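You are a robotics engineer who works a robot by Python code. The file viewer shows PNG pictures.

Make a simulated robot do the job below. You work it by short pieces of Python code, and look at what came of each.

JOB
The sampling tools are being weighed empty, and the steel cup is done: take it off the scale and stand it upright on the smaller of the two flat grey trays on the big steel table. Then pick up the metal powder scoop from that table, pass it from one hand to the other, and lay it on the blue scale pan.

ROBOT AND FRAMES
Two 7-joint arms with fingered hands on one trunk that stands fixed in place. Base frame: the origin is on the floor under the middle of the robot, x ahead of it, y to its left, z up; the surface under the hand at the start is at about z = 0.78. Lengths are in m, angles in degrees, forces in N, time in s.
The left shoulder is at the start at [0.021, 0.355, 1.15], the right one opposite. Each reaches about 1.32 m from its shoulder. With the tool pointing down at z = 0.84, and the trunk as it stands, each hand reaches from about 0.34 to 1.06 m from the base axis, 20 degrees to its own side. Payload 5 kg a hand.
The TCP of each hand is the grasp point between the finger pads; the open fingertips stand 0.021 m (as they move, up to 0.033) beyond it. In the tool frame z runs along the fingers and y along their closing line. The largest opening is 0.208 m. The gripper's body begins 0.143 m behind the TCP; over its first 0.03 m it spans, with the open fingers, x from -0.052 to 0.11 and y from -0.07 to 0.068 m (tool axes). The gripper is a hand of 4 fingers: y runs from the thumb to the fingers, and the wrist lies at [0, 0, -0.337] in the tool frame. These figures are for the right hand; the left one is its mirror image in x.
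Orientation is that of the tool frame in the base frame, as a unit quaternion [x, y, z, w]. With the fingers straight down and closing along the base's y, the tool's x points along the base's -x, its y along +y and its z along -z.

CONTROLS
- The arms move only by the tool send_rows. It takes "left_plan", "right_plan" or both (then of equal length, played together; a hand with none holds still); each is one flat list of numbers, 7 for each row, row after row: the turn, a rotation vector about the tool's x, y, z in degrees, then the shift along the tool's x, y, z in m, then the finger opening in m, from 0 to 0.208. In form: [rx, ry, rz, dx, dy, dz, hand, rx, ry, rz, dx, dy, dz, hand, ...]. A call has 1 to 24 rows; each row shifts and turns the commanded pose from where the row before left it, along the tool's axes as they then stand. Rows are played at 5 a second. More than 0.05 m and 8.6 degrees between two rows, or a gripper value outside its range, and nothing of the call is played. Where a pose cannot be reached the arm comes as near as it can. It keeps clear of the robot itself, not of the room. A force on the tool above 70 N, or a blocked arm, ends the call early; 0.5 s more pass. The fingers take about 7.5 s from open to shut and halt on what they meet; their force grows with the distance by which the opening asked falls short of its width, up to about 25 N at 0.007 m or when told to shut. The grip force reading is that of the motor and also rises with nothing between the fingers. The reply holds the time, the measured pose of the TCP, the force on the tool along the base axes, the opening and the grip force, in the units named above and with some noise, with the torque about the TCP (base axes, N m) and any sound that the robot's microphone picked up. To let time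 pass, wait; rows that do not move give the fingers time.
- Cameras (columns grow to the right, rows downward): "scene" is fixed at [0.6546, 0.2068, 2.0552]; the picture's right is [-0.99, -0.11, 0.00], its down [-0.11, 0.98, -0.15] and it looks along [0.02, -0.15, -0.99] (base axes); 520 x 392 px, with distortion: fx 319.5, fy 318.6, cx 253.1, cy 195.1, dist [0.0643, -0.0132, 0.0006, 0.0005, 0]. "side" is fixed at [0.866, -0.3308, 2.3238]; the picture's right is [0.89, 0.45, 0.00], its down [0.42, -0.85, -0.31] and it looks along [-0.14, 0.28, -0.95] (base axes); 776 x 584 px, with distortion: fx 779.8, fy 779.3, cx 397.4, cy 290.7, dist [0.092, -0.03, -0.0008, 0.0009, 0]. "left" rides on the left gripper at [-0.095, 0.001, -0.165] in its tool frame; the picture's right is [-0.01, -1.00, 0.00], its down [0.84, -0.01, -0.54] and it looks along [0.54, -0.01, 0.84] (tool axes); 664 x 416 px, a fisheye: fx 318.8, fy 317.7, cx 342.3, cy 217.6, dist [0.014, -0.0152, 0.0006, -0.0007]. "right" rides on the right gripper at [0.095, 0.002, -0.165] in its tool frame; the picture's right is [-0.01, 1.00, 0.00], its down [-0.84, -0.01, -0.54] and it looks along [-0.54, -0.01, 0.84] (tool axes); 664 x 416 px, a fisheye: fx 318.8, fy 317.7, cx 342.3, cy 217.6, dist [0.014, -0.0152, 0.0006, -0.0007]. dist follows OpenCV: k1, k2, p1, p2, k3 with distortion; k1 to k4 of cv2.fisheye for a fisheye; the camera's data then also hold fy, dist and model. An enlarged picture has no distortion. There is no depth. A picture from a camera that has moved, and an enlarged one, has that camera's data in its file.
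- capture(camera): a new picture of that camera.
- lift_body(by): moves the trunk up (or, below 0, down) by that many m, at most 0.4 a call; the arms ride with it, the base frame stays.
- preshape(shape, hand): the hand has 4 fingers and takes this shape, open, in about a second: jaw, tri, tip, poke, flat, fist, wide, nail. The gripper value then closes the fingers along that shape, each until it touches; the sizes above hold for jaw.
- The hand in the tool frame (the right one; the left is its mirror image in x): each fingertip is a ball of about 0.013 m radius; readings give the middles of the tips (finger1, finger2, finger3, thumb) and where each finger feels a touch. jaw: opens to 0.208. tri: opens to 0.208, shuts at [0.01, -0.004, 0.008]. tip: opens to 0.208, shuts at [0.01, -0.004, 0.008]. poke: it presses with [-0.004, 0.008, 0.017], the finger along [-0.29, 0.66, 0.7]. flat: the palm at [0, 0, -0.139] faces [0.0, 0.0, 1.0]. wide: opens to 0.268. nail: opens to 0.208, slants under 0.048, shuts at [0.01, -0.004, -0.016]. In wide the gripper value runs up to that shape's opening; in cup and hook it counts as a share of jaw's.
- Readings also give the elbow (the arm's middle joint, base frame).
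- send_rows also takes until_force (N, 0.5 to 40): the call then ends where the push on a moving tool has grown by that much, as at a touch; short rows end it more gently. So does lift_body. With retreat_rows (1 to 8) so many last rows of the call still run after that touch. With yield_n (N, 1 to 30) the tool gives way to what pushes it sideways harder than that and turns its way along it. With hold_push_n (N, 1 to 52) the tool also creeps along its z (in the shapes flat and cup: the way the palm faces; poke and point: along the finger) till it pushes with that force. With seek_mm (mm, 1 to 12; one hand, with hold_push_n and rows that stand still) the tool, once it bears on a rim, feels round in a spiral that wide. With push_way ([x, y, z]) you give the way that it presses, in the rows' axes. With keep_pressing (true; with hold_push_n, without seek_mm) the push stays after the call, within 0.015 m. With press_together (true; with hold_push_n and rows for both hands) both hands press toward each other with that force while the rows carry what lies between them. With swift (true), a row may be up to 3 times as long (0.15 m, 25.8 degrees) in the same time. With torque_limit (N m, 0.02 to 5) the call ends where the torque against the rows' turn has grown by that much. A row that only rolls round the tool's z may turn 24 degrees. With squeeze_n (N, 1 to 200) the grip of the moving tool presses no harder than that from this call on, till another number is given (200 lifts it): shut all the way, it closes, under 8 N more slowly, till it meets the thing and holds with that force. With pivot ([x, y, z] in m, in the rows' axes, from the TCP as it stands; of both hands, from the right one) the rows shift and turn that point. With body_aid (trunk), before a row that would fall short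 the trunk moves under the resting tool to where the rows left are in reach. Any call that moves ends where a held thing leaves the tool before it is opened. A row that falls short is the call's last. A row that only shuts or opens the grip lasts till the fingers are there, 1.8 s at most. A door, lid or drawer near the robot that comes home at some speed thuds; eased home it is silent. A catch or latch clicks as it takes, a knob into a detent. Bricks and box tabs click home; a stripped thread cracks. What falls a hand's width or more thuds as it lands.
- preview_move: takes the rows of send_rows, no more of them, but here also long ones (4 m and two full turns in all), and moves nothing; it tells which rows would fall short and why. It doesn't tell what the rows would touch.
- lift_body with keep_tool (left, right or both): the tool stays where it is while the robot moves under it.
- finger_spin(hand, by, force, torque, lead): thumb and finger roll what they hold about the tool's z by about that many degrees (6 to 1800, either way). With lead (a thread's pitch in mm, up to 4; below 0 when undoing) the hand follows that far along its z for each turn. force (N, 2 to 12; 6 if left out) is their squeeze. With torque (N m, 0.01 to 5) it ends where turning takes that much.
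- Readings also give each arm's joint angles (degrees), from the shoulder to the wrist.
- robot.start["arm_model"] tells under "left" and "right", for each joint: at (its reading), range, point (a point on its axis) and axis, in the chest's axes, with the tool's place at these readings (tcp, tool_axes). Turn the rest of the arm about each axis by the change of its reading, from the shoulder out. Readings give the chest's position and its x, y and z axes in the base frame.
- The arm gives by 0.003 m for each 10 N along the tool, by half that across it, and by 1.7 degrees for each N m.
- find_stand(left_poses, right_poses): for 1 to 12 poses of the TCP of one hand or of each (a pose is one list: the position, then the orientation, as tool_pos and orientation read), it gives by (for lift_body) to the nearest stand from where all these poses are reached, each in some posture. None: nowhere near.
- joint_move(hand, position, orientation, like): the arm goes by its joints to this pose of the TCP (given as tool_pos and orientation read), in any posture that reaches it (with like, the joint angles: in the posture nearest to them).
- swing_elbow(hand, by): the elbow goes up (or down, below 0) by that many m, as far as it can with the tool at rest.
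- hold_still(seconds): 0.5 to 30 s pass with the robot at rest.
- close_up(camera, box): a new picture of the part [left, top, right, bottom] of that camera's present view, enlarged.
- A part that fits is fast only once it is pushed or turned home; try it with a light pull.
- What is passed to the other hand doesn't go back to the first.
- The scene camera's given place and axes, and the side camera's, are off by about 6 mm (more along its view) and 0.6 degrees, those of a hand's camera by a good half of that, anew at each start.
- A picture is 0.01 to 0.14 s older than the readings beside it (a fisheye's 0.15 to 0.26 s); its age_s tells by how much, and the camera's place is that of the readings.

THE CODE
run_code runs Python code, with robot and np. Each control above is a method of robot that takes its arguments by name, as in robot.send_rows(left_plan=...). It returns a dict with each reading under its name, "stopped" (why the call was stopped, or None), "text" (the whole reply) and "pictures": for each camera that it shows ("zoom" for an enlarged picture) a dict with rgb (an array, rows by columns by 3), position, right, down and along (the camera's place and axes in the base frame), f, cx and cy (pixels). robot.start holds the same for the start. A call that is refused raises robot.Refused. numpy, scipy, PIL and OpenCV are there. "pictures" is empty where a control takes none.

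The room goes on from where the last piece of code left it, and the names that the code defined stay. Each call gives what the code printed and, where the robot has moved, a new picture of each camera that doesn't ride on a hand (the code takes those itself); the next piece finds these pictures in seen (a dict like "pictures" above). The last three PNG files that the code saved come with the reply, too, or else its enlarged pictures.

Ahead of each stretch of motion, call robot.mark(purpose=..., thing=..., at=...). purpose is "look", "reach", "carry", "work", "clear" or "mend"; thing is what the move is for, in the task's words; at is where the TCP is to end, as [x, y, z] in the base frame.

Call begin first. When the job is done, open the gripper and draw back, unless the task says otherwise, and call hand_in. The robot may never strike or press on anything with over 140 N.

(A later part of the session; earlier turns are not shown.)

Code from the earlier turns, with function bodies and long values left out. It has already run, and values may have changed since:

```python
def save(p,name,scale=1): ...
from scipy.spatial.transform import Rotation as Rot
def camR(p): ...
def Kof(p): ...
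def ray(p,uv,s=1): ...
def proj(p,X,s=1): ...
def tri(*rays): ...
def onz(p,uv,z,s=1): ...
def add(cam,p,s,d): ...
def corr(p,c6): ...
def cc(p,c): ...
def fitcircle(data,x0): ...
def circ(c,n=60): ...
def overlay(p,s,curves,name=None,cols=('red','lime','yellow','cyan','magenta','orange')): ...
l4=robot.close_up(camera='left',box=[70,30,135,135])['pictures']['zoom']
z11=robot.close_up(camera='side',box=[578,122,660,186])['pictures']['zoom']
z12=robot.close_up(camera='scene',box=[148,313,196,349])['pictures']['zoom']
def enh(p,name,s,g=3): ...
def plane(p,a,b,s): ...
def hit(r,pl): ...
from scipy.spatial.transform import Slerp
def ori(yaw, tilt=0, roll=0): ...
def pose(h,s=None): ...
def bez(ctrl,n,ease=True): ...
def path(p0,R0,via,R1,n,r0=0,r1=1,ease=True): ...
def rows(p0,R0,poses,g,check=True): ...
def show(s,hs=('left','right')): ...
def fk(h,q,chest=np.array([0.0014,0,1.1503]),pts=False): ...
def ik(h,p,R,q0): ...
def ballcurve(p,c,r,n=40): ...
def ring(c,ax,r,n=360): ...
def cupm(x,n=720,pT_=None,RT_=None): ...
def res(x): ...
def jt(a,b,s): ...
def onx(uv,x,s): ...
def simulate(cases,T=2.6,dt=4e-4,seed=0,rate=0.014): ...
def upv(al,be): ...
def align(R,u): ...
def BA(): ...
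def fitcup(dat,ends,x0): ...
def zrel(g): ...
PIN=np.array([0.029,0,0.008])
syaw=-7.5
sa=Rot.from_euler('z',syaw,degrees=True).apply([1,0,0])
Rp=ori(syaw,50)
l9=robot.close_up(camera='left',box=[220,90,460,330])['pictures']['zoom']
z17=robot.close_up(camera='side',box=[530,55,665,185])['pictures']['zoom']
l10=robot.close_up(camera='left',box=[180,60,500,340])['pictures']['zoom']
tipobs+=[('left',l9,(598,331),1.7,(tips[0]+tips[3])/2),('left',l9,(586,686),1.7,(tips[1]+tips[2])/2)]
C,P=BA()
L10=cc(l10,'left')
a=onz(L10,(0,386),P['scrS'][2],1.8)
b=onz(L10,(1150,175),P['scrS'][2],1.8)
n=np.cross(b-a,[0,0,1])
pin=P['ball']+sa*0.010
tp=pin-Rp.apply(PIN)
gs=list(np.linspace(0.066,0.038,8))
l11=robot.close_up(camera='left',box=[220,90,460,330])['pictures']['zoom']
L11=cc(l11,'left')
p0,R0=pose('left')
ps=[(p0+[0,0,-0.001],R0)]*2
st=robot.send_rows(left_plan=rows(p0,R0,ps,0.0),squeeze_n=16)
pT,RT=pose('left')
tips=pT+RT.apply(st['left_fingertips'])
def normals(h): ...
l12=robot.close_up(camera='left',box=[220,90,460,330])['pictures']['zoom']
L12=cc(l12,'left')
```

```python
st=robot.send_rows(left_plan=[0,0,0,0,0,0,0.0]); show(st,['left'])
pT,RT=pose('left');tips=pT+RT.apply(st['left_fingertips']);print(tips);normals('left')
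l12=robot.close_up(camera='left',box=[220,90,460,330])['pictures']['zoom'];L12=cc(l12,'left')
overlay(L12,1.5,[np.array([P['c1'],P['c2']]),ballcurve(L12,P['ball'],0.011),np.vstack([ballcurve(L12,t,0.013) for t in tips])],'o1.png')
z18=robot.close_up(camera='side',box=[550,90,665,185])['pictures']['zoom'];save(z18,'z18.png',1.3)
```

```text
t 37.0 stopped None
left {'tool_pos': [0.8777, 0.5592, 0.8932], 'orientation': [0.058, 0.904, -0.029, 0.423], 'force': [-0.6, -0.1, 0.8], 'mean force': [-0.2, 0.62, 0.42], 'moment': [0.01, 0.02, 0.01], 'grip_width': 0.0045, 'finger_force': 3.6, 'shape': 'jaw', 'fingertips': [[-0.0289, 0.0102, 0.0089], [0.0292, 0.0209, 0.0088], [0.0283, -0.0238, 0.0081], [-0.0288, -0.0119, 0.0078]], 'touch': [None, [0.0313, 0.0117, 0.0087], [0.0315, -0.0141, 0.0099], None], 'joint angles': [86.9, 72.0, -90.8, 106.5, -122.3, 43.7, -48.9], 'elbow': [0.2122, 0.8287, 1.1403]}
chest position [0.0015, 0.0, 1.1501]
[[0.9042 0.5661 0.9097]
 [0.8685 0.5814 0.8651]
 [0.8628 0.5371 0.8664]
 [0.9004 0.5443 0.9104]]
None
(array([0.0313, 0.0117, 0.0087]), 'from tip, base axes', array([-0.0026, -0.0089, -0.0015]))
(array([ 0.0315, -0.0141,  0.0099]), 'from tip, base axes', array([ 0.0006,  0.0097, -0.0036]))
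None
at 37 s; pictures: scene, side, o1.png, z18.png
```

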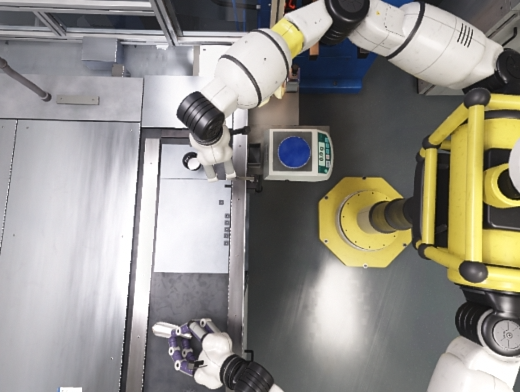

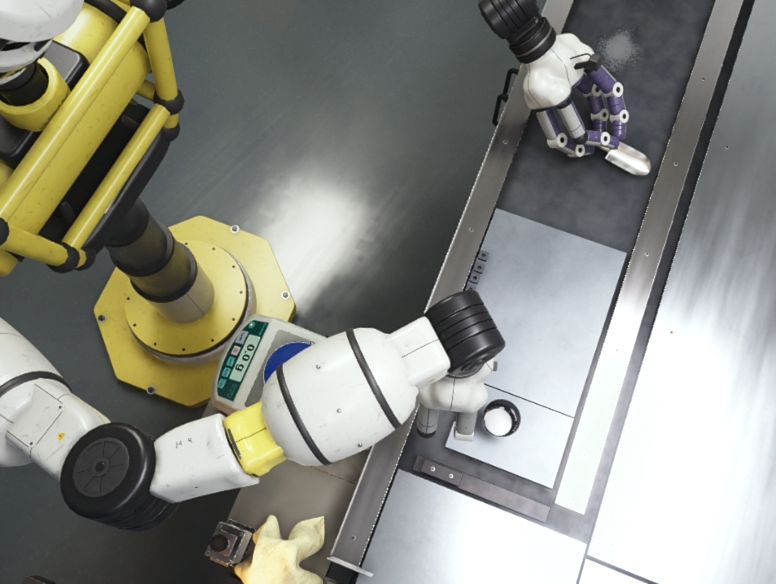

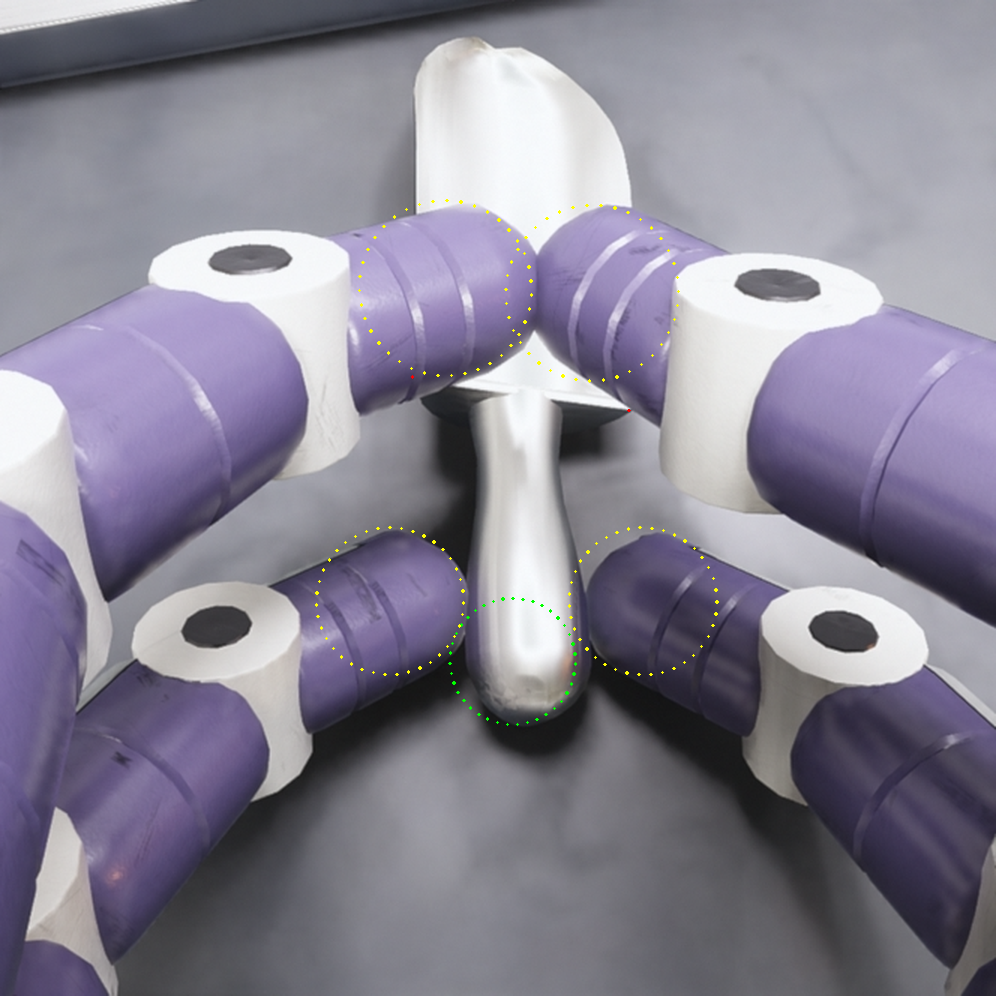

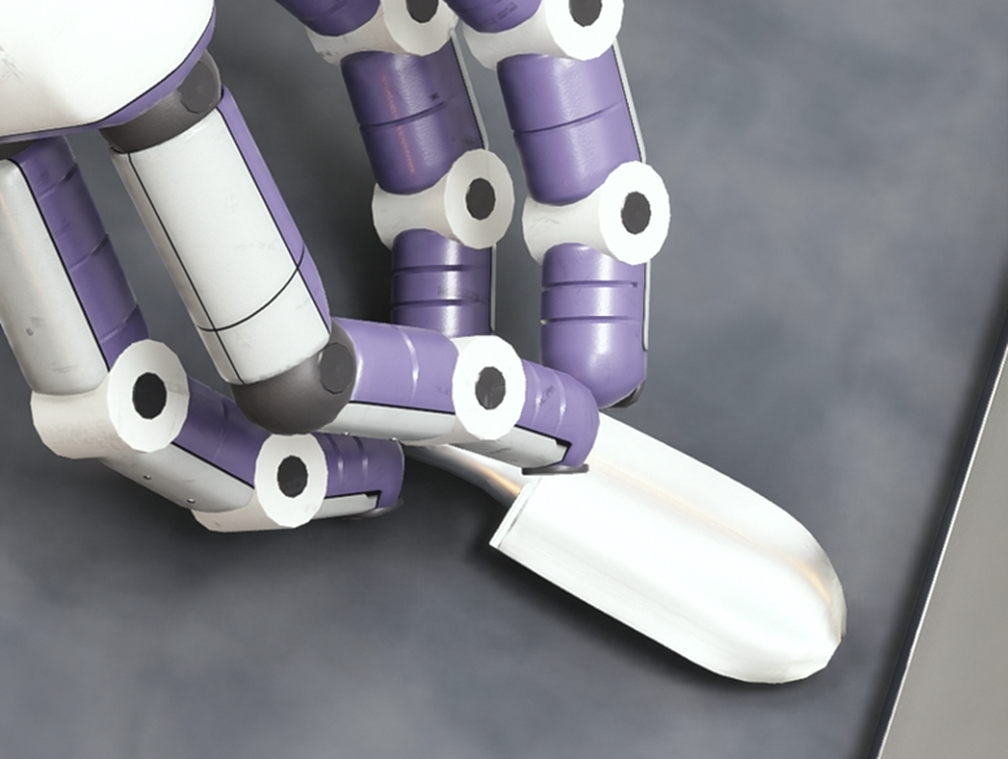

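```python
hy=-80; ha=Rot.from_euler('z',hy,degrees=True).apply([1,0,0])
hR=np.array([0.825,0.11,0.95]); RhR=ori(hy+180)
hpin=hR+[0,0,-0.008]-ha*(0.036+0.038); RhL=ori(hy,50); hL=hpin-RhL.apply(PIN)
robot.mark(purpose='carry',thing='metal powder scoop',at=[float(v) for v in hL])
p0,R0=pose('left')
ps=[(p0+[0,0,dz],R0) for dz in (0,0,0.001,0.003,0.006,0.010,0.014)]
st=robot.send_rows(left_plan=rows(p0,R0,ps,0.0)); show(st,['left'])
pT,RT=pose('left');tips=pT+RT.apply(st['left_fingertips']);print(tips);normals('left')
l13=robot.close_up(camera='left',box=[220,90,460,330])['pictures']['zoom'];save(l13,'l13.png',1.5)
z19=robot.close_up(camera='side',box=[550,90,665,185])['pictures']['zoom'];save(z19,'z19.png',1.3)
```

```text
t 38.8 stopped None
left {'tool_pos': [0.8785, 0.5566, 0.9077], 'orientation': [0.058, 0.903, -0.03, 0.424], 'force': [0.1, 0.5, -1.0], 'moment': [0.01, 0.01, -0.01], 'grip_width': 0.0058, 'finger_force': 3.2, 'shape': 'jaw', 'fingertips': [[-0.0289, 0.0102, 0.0089], [0.029, 0.0213, 0.0077], [0.0283, -0.0238, 0.0081], [-0.0294, -0.0132, 0.0082]], 'touch': [None, [0.0294, 0.0097, 0.008], [0.0315, -0.0126, 0.0094], None], 'joint angles': [87.7, 72.0, -90.1, 106.7, -121.1, 44.9, -49.7], 'elbow': [0.2131, 0.8269, 1.1428]}
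chest position [0.0016, 0.0, 1.1501]
[[0.9049 0.5635 0.9242]
 [0.8688 0.5792 0.8804]
 [0.8636 0.5344 0.8809]
 [0.9017 0.5403 0.9252]]
None
(array([0.0294, 0.0097, 0.008 ]), 'from tip, base axes', array([-0.0015, -0.0115, -0.0004]))
(array([ 0.0315, -0.0126,  0.0094]), 'from tip, base axes', array([ 0.0004,  0.0112, -0.0033]))
None
at 39 s; pictures: scene, side, l13.png, z19.png
```

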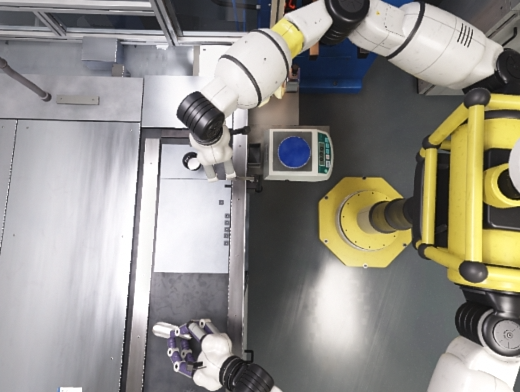

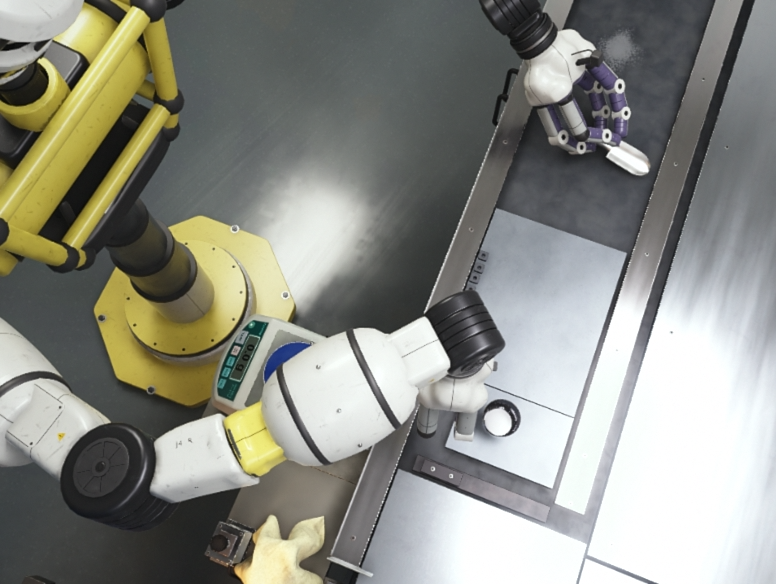

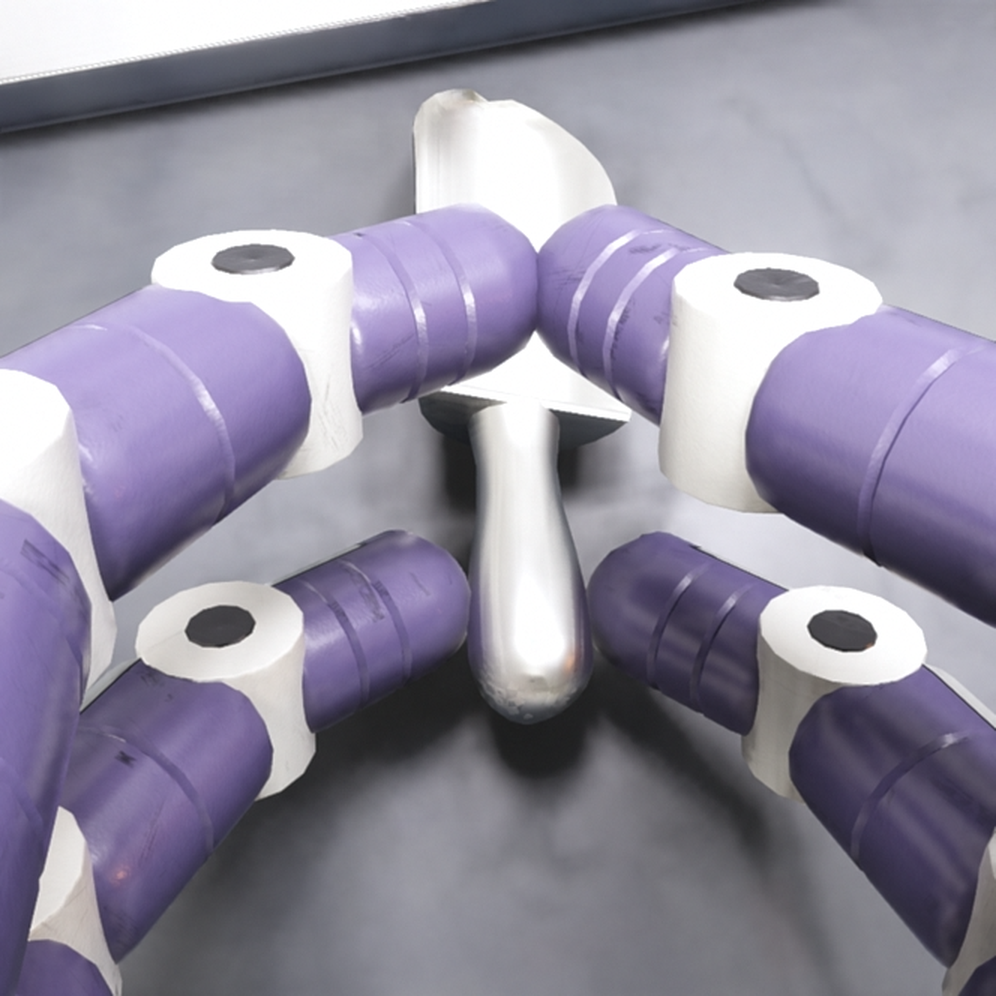

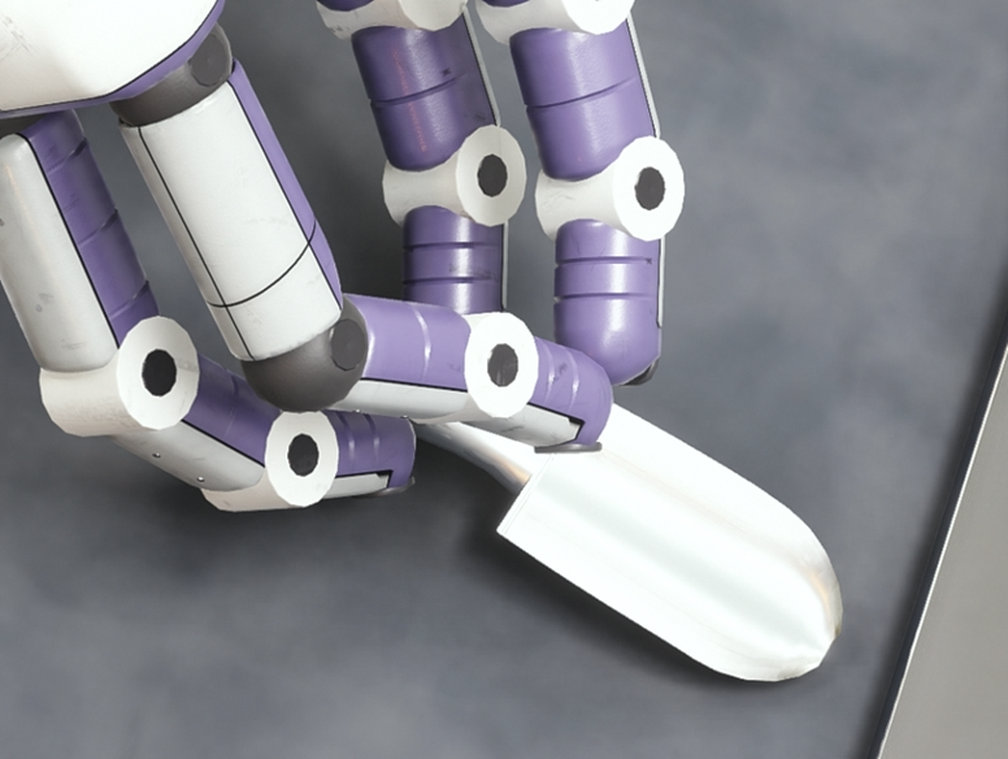

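```python
st=robot.send_rows(left_plan=[0,0,0,0,0,0,0.0]*3,squeeze_n=200); print(st['text'])
normals('left')
l14=robot.close_up(camera='left',box=[220,90,460,330])['pictures']['zoom'];save(l14,'l14.png',1.5)
```

```text
time_s: 39.5
left_tool_pos: [0.8785, 0.5567, 0.9075]
left_orientation: [0.058, 0.903, -0.029, 0.424]
left_force: [-1.3, -0.3, -1.0]
left_mean force: [0.1, 0.04, -0.75]
left_moment: [0.01, 0.01, -0.05]
left_grip_width: 0.0072
left_finger_force: 2.7
left_shape: jaw
left_fingertips: [[-0.0289, 0.0099, 0.0076], [0.029, 0.0213, 0.0077], [0.0283, -0.0238, 0.0081], [-0.0294, -0.0132, 0.0082]]
left_touch: [-, [0.0295, 0.0098, 0.0082], [0.0315, -0.0131, 0.0093], -]
left_joint angles: [87.6, 72.0, -90.1, 106.7, -121.1, 44.9, -49.7]
left_elbow: [0.2157, 0.8302, 1.1406]
right_tool_pos: [0.82, -0.0685, 1.0183]
right_orientation: [-0.175, 0.985, 0.0, 0.0]
right_force: [0.3, -0.4, 0.3]
right_mean force: [-0.09, -0.02, -0.11]
right_moment: [0.0, 0.01, 0.02]
right_grip_width: 0.0899
right_finger_force: 0.2
right_shape: jaw
right_fingertips: [[0.0289, 0.0582, 0.0073], [-0.0288, 0.0577, 0.0084], [-0.0286, -0.0572, 0.0084], [0.0302, -0.0565, 0.0081]]
right_joint angles: [105.8, 11.2, -92.2, 63.5, 103.3, -97.5, -57.2]
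right_elbow: [0.5108, -0.4172, 1.2846]
left joints allow a turn about the tool's z of: [130.0, -230.0]
trunk travel left (down, up): [-0.528, 0.093]
chest position: [0.0016, 0.0, 1.1501]
chest axes: [[1.0, 0.0, -0.0027], [0.0, 1.0, 0.0], [0.0027, 0.0, 1.0]]
None
(array([0.0295, 0.0098, 0.0082]), 'from tip, base axes', array([-0.0014, -0.0114, -0.0007]))
(array([ 0.0315, -0.0131,  0.0093]), 'from tip, base axes', array([ 0.0003,  0.0107, -0.0033]))
None
at 40 s; pictures: scene, side, l14.png
```

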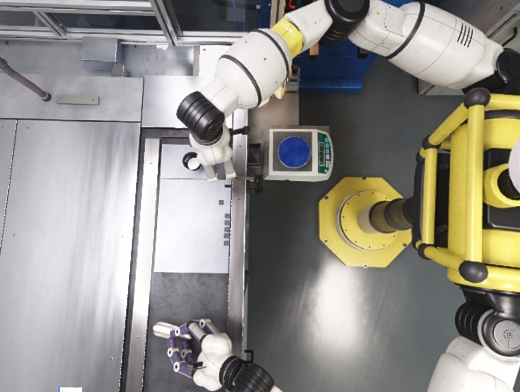

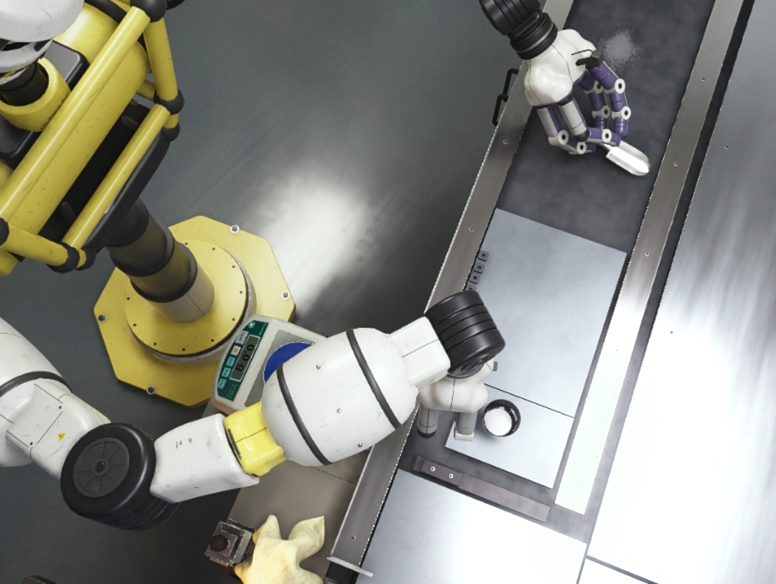

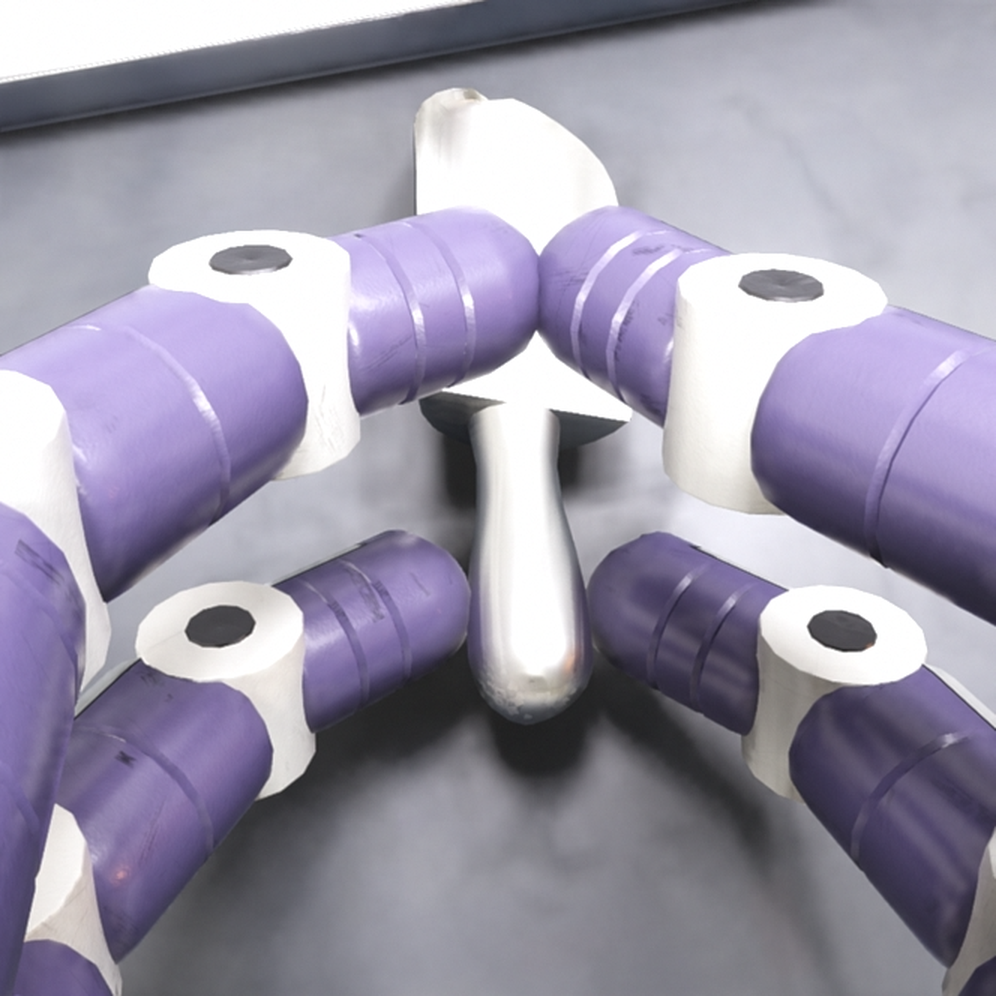

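```python
p0,R0=pose('left')
pd=np.r_[p0[:2],0.8948]; pn=pd+sa*0.004
robot.mark(purpose='mend',thing='metal powder scoop',at=[float(v) for v in pn])
ps=path(p0,R0,[pd],R0,3)+[(pd,R0),(pn,R0),(pn,R0),(pn,R0),(pn,R0),(pn,R0),(pn,R0)]
gs=[0,0,0,0.028,0.028,0.010,0.010,0.010,0.010,0.010]
st=robot.send_rows(left_plan=rows(p0,R0,ps,gs)); show(st,['left'])
pT,RT=pose('left');tips=pT+RT.apply(st['left_fingertips']);print(tips);normals('left')
l15=robot.close_up(camera='left',box=[220,90,460,330])['pictures']['zoom'];save(l15,'l15.png',1.5)
```

```text
t 47.8 stopped None
left {'tool_pos': [0.8827, 0.5578, 0.8965], 'orientation': [0.058, 0.903, -0.029, 0.424], 'force': [0.7, 0.8, 1.7], 'mean force': [-0.13, 0.06, 0.82], 'moment': [0.03, -0.01, 0.0], 'grip_width': 0.0189, 'finger_force': 25.0, 'shape': 'jaw', 'fingertips': [[-0.0288, 0.0116, 0.0024], [0.0293, 0.02, 0.0084], [0.0291, -0.0207, 0.0068], [-0.0282, -0.0125, 0.0033]], 'touch': [None, [0.0332, 0.0113, 0.009], [0.0332, -0.0105, 0.0081], None], 'joint angles': [86.6, 71.6, -90.2, 105.9, -122.0, 43.9, -49.3], 'elbow': [0.2158, 0.8283, 1.1388]}
chest position [0.0016, 0.0, 1.1501]
[[0.9043 0.5667 0.9171]
 [0.8731 0.5791 0.8685]
 [0.8668 0.5389 0.8698]
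 [0.9015 0.5428 0.9161]]
None
(array([0.0332, 0.0113, 0.009 ]), 'from tip, base axes', array([-0.0031, -0.0084, -0.0034]))
(array([ 0.0332, -0.0105,  0.0081]), 'from tip, base axes', array([-0.0003,  0.0103, -0.004 ]))
None
at 48 s; pictures: scene, side, l15.png
```

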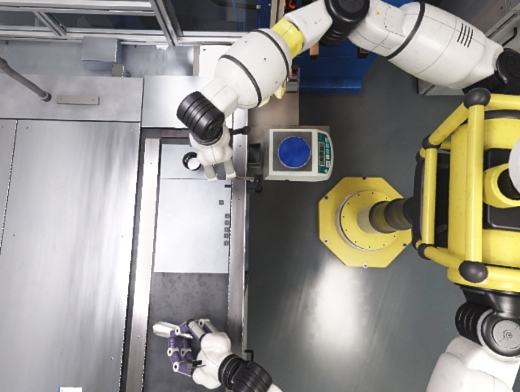

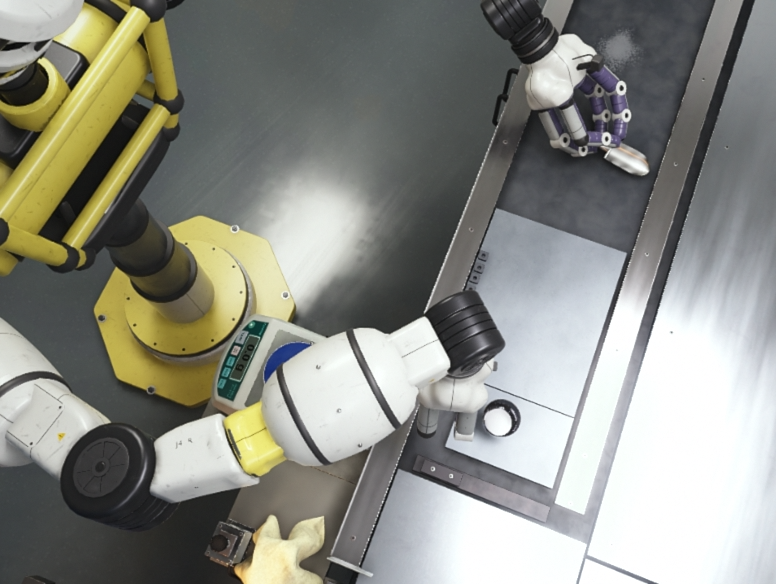

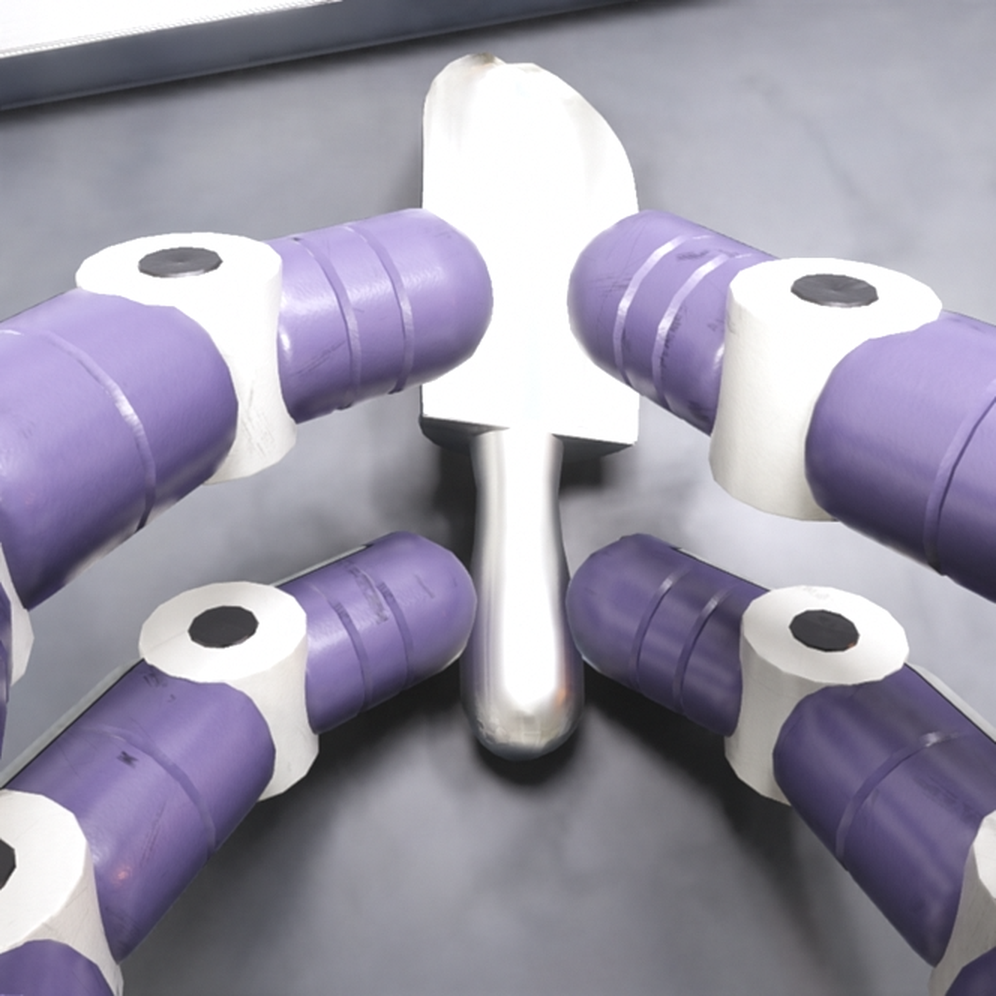

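```python
robot.mark(purpose='carry',thing='metal powder scoop',at=[float(v) for v in hL])
p0,R0=pose('left')
ps=[(p0+[0,0,dz],R0) for dz in (0.001,0.003,0.006,0.009,0.011)]
st=robot.send_rows(left_plan=rows(p0,R0,ps,0.010)); show(st,['left'])
pT,RT=pose('left');tips=pT+RT.apply(st['left_fingertips']);print(tips);normals('left')
l16=robot.close_up(camera='left',box=[220,90,460,330])['pictures']['zoom'];save(l16,'l16.png',1.5)
z20=robot.close_up(camera='side',box=[550,90,665,185])['pictures']['zoom'];save(z20,'z20.png',1.3)
```

```text
t 49.7 stopped None
left {'tool_pos': [0.8823, 0.5577, 0.9073], 'orientation': [0.058, 0.903, -0.029, 0.425], 'force': [0.8, 0.0, 3.1], 'moment': [0.05, 0.1, 0.02], 'grip_width': 0.0169, 'finger_force': 16.3, 'shape': 'jaw', 'fingertips': [[-0.0297, 0.0083, 0.0018], [0.029, 0.0118, 0.0048], [0.029, -0.0116, 0.0052], [-0.0286, -0.0102, 0.0034]], 'touch': [None, [0.0376, 0.0084, 0.0185], [0.0371, -0.0071, 0.0179], None], 'joint angles': [87.2, 71.7, -89.6, 106.1, -121.1, 44.7, -49.9], 'elbow': [0.2177, 0.8264, 1.1394]}
chest position [0.0015, 0.0, 1.1502]
[[0.9035 0.5634 0.929 ]
 [0.8692 0.5712 0.8819]
 [0.8664 0.548  0.8817]
 [0.9017 0.5449 0.9272]]
None
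(array([0.0376, 0.0084, 0.0185]), 'from tip, base axes', array([ 0.0046, -0.0041, -0.0153]))
(array([ 0.0371, -0.0071,  0.0179]), 'from tip, base axes', array([ 0.0052,  0.0038, -0.0143]))
None
at 50 s; pictures: scene, side, l16.png, z20.png
```

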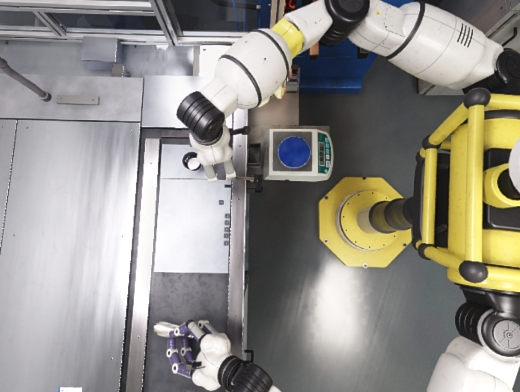

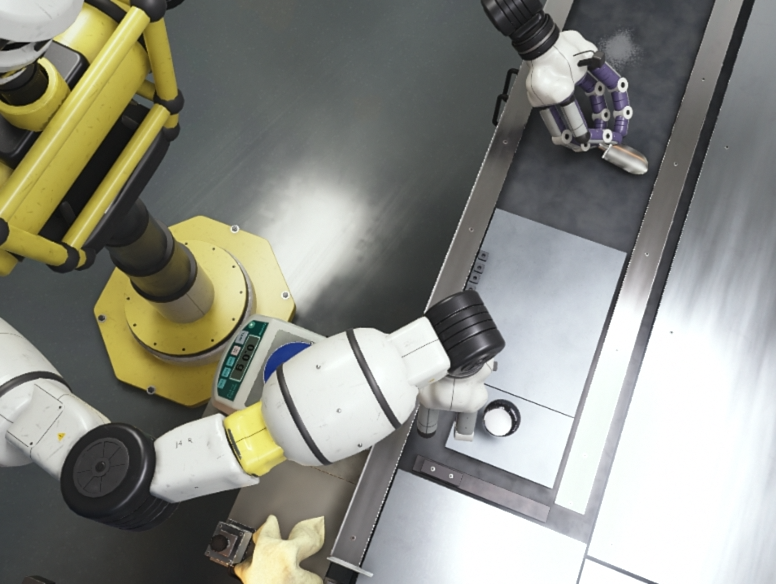

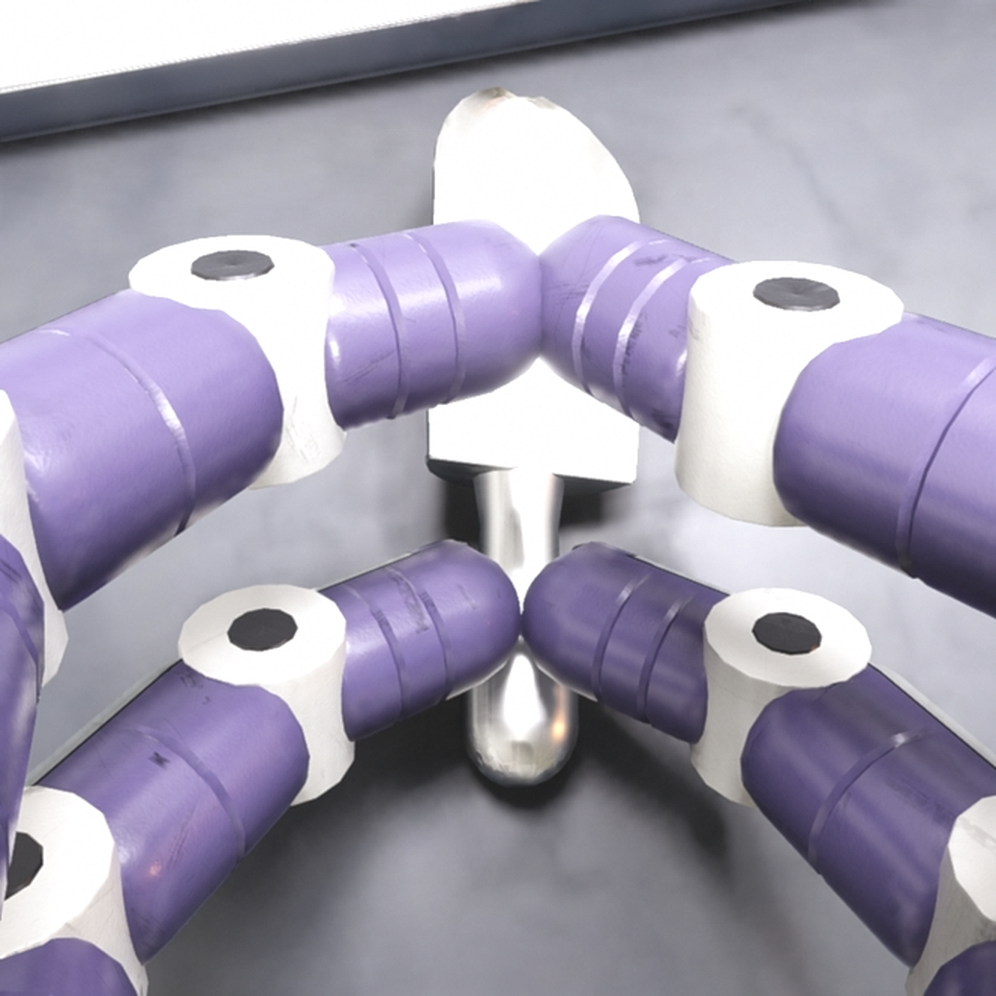

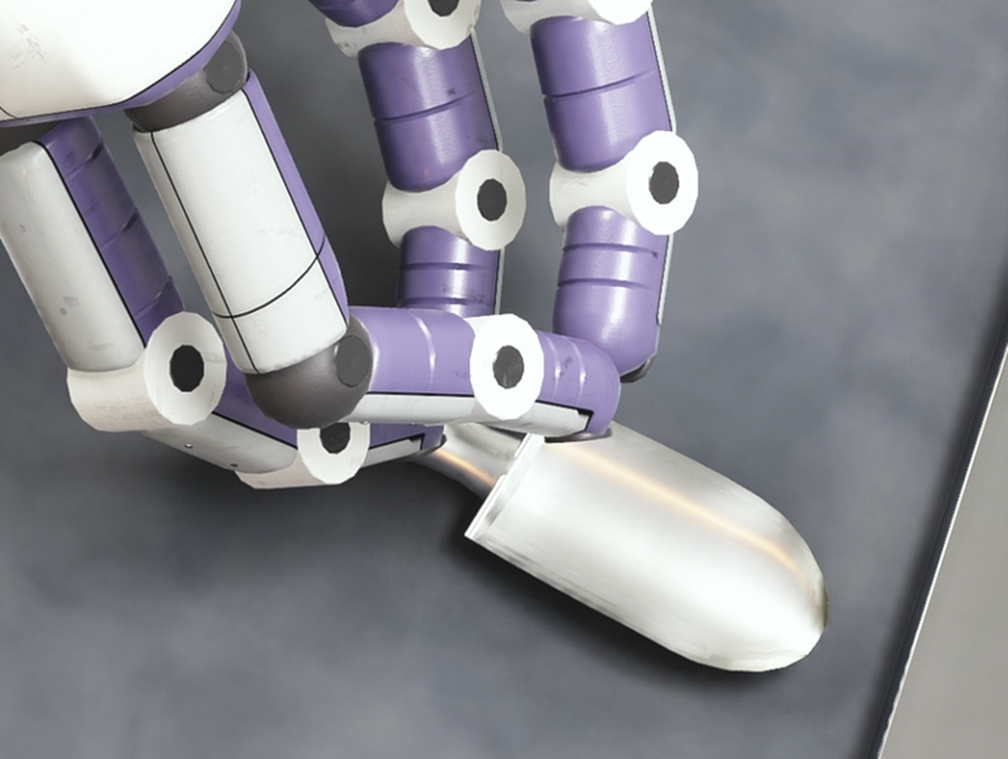

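```python
L16,Z20=cc(l16,'left'),cc(z20,'side')
c1n=tri(ray(L16,(634,483),1.5),ray(Z20,(466,535),1.3));print(c1n,P['c1'])
print('ball',onz(L16,(523,728),0.8625,1.5),P['ball'],'c2',onz(L16,(428,458),0.873,1.5))
Rp=ori(syaw,70)
pin=np.r_[(onz(L16,(523,728),0.8625,1.5)+sa*0.026)[:2],0.8645]; tp=pin-Rp.apply(PIN);print(pin,tp)
RhL=ori(hy,70); hpin=hR+[0,0,-0.008]-ha*(0.035+0.022); hL=hpin-RhL.apply(PIN)
pL=[(tp,Rp),(tp+[0,0,0.07],Rp),(hL,RhL),(hL,RhL)];w=pose('right');pR=[w,w,(hR+ha*0.1,RhR),(hR,RhR)]
print(robot.preview_move(left_plan=rows(*pose('left'),pL,0.02,False),right_plan=rows(*w,pR,0.06,False))['text'])
q=np.array(st['left_joint angles']);a0=pose('left')
for p,R in pL:
    for pi,Ri in path(*a0,[p],R,6): q,a,b=ik('left',pi,Ri,q)
    a0=(p,R);J=fk('left',q,pts=True)[2];print(q.round(),round(a,1),'elbow',J[3],'wrist',J[5])
```

```text
(array([0.8947, 0.5311, 0.8635]), [0.0002, 0.0002]) [0.9006 0.5332 0.8634]
ball [0.8498 0.5593 0.8625] [0.8553 0.5611 0.8643] c2 [0.9013 0.5711 0.873 ]
[0.8756 0.5559 0.8645] [0.878  0.5556 0.8945]
every row is in reach
left fingertips at the last pose, as now bent (base frame): [[0.825, 0.154, 0.997], [0.825, 0.171, 0.942], [0.801, 0.167, 0.942], [0.806, 0.148, 0.997]]
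right fingertips at the last pose, as now bent (base frame): [[0.773, 0.071, 0.942], [0.763, 0.128, 0.942], [0.876, 0.148, 0.943], [0.886, 0.09, 0.943]]
[  61.   76.  -73.  112. -164.   30.  -20.] 0.0 elbow [0.1661 0.8405 1.0812] wrist [0.5639 0.597  1.01  ]
[  67.   77.  -73.  114. -152.   33.  -29.] 0.0 elbow [0.1627 0.8442 1.1035] wrist [0.5638 0.5969 1.0798]
[  64.   48.  -58.   89.  -52.   54. -149.] 0.0 elbow [0.3594 0.7111 1.0077] wrist [0.7605 0.4758 1.0874]
[  64.   48.  -58.   89.  -52.   54. -149.] 0.0 elbow [0.3594 0.7111 1.0077] wrist [0.7605 0.4758 1.0874]
at 50 s; pictures: scene, side
```

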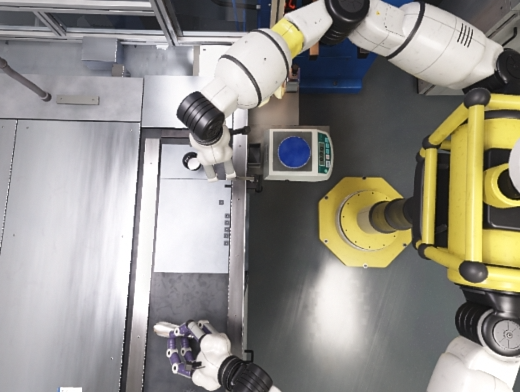

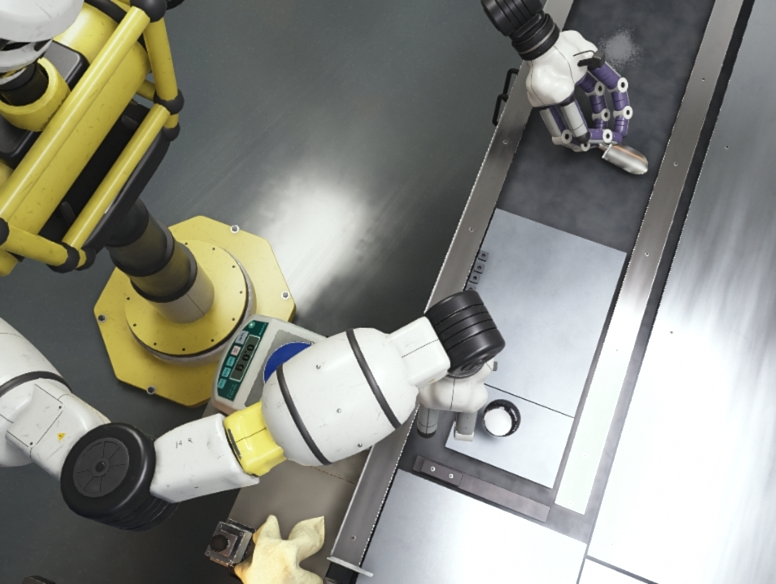

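```python
PHI=67; Rp=ori(syaw,PHI); tp=pin-Rp.apply(PIN)
robot.mark(purpose='mend',thing='metal powder scoop',at=[float(v) for v in tp])
p0,R0=pose('left'); c0=p0+R0.apply(PIN); sl=Slerp([0,1],Rot.concatenate([R0,Rp]))
zs=[0.884,0.887,0.888,0.888,0.888,0.887,0.884,0.878,0.872,0.868,0.868]; us=[0.03,0.12,0.26,0.42,0.58,0.73,0.86,0.95,1,1,1]
ps=[(np.r_[c0[:2]*(1-u)+pin[:2]*u,z]-sl(u).apply(PIN),sl(u)) for z,u in zip(zs,us)]
st=robot.send_rows(left_plan=rows(p0,R0,ps,0.036)); show(st,['left'])
pT,RT=pose('left');tips=pT+RT.apply(st['left_fingertips']);print(tips);normals('left')
l17=robot.close_up(camera='left',box=[220,90,460,330])['pictures']['zoom'];save(l17,'l17.png',1.5)
z21=robot.close_up(camera='side',box=[550,90,665,185])['pictures']['zoom'];save(z21,'z21.png',1.3)
```

```text
t 52.2 stopped None
left {'tool_pos': [0.8794, 0.557, 0.8947], 'orientation': [0.053, 0.832, -0.036, 0.55], 'force': [0.0, 0.8, 0.2], 'moment': [0.0, -0.02, -0.02], 'grip_width': 0.0368, 'finger_force': 0.0, 'shape': 'jaw', 'fingertips': [[-0.029, 0.031, 0.0084], [0.0287, 0.031, 0.0077], [0.0292, -0.0307, 0.0088], [-0.0295, -0.0308, 0.0079]], 'joint angles': [73.4, 75.8, -85.1, 111.5, -157.4, 30.8, -22.5], 'elbow': [0.1786, 0.8388, 1.1094]}
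chest position [0.0018, 0.0002, 1.1501]
[[0.9023 0.5853 0.918 ]
 [0.8792 0.5882 0.8652]
 [0.8722 0.5269 0.8644]
 [0.8941 0.5241 0.9188]]
None
None
None
None
at 52 s; pictures: scene, side, l17.png, z21.png
```

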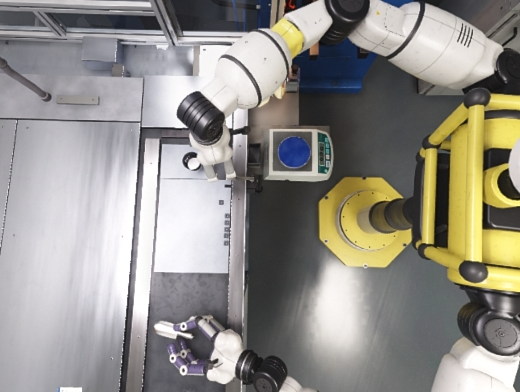

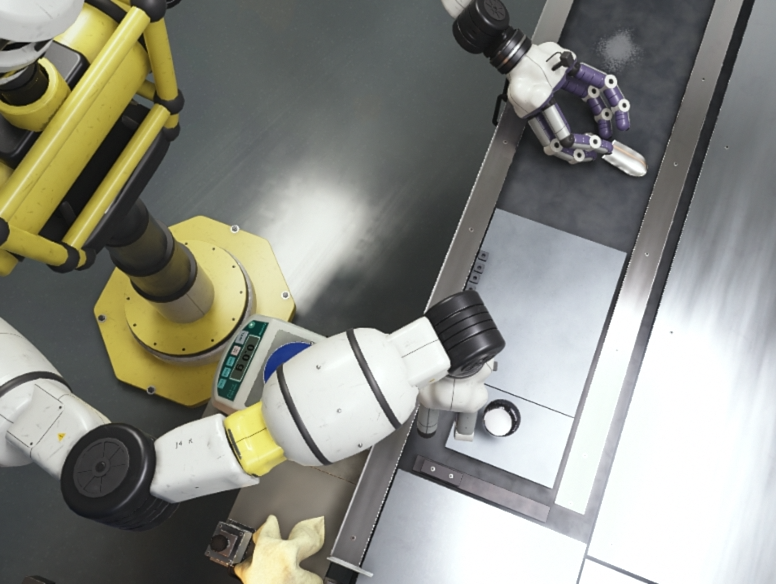

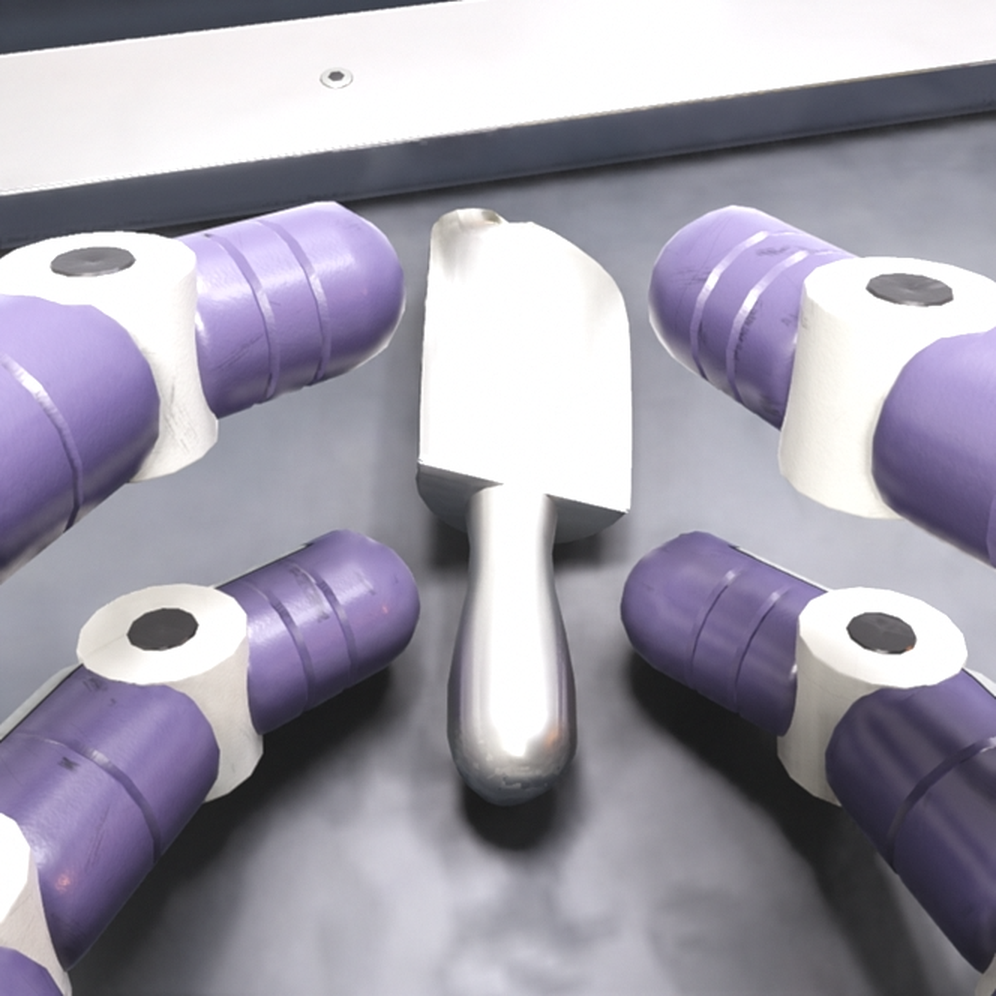

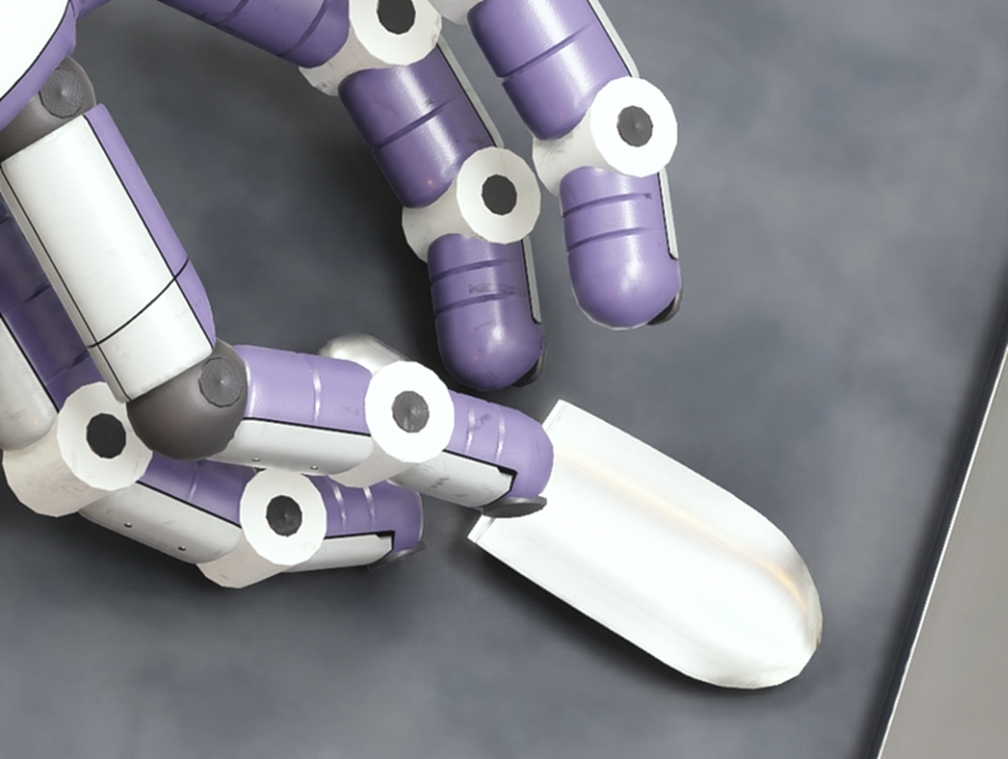

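```python
L17,Z21=cc(l17,'left'),cc(z21,'side')
c1n=tri(ray(L17,(629,512),1.5),ray(Z21,(469,538),1.3))[0];c2n=tri(ray(L17,(419,463),1.5),ray(Z21,(560,401),1.3))[0];print(c1n,c2n,onz(L17,(513,738),0.864,1.5))
st=robot.send_rows(left_plan=[0,0,0,0,0,0,0.008]*2,squeeze_n=10); show(st,['left'])
pT,RT=pose('left');tips=pT+RT.apply(st['left_fingertips']);print(tips);normals('left')
l18=robot.close_up(camera='left',box=[220,90,460,330])['pictures']['zoom'];save(l18,'l18.png',1.5)
```

```text
[0.8946 0.5303 0.8623] [0.9008 0.5694 0.8756] [0.849  0.5581 0.864 ]
t 57.5 stopped None
left {'tool_pos': [0.8792, 0.557, 0.895], 'orientation': [0.055, 0.833, -0.036, 0.55], 'force': [0.0, 0.2, -0.6], 'mean force': [0.1, 0.01, -0.44], 'moment': [-0.03, -0.04, 0.01], 'grip_width': 0.0161, 'finger_force': 10.3, 'shape': 'jaw', 'fingertips': [[-0.0286, 0.0082, 0.004], [0.0288, 0.0204, 0.0083], [0.0289, -0.0197, 0.0076], [-0.0293, -0.0152, 0.005]], 'touch': [None, [0.031, 0.0098, 0.0068], [0.031, -0.0098, 0.0072], None], 'joint angles': [73.5, 75.8, -85.1, 111.5, -157.2, 30.9, -22.6], 'elbow': [0.1786, 0.8388, 1.1094]}
chest position [0.0016, 0.0, 1.1501]
[[0.8951 0.5632 0.9197]
 [0.8782 0.5777 0.8653]
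 [0.8723 0.5381 0.8654]
 [0.8932 0.5398 0.92  ]]
None
(array([0.031 , 0.0098, 0.0068]), 'from tip, base axes', array([-0.0036, -0.0102, -0.0014]))
(array([ 0.031 , -0.0098,  0.0072]), 'from tip, base axes', array([ 0.0001,  0.01  , -0.0018]))
None
at 58 s; pictures: scene, side, l18.png
```

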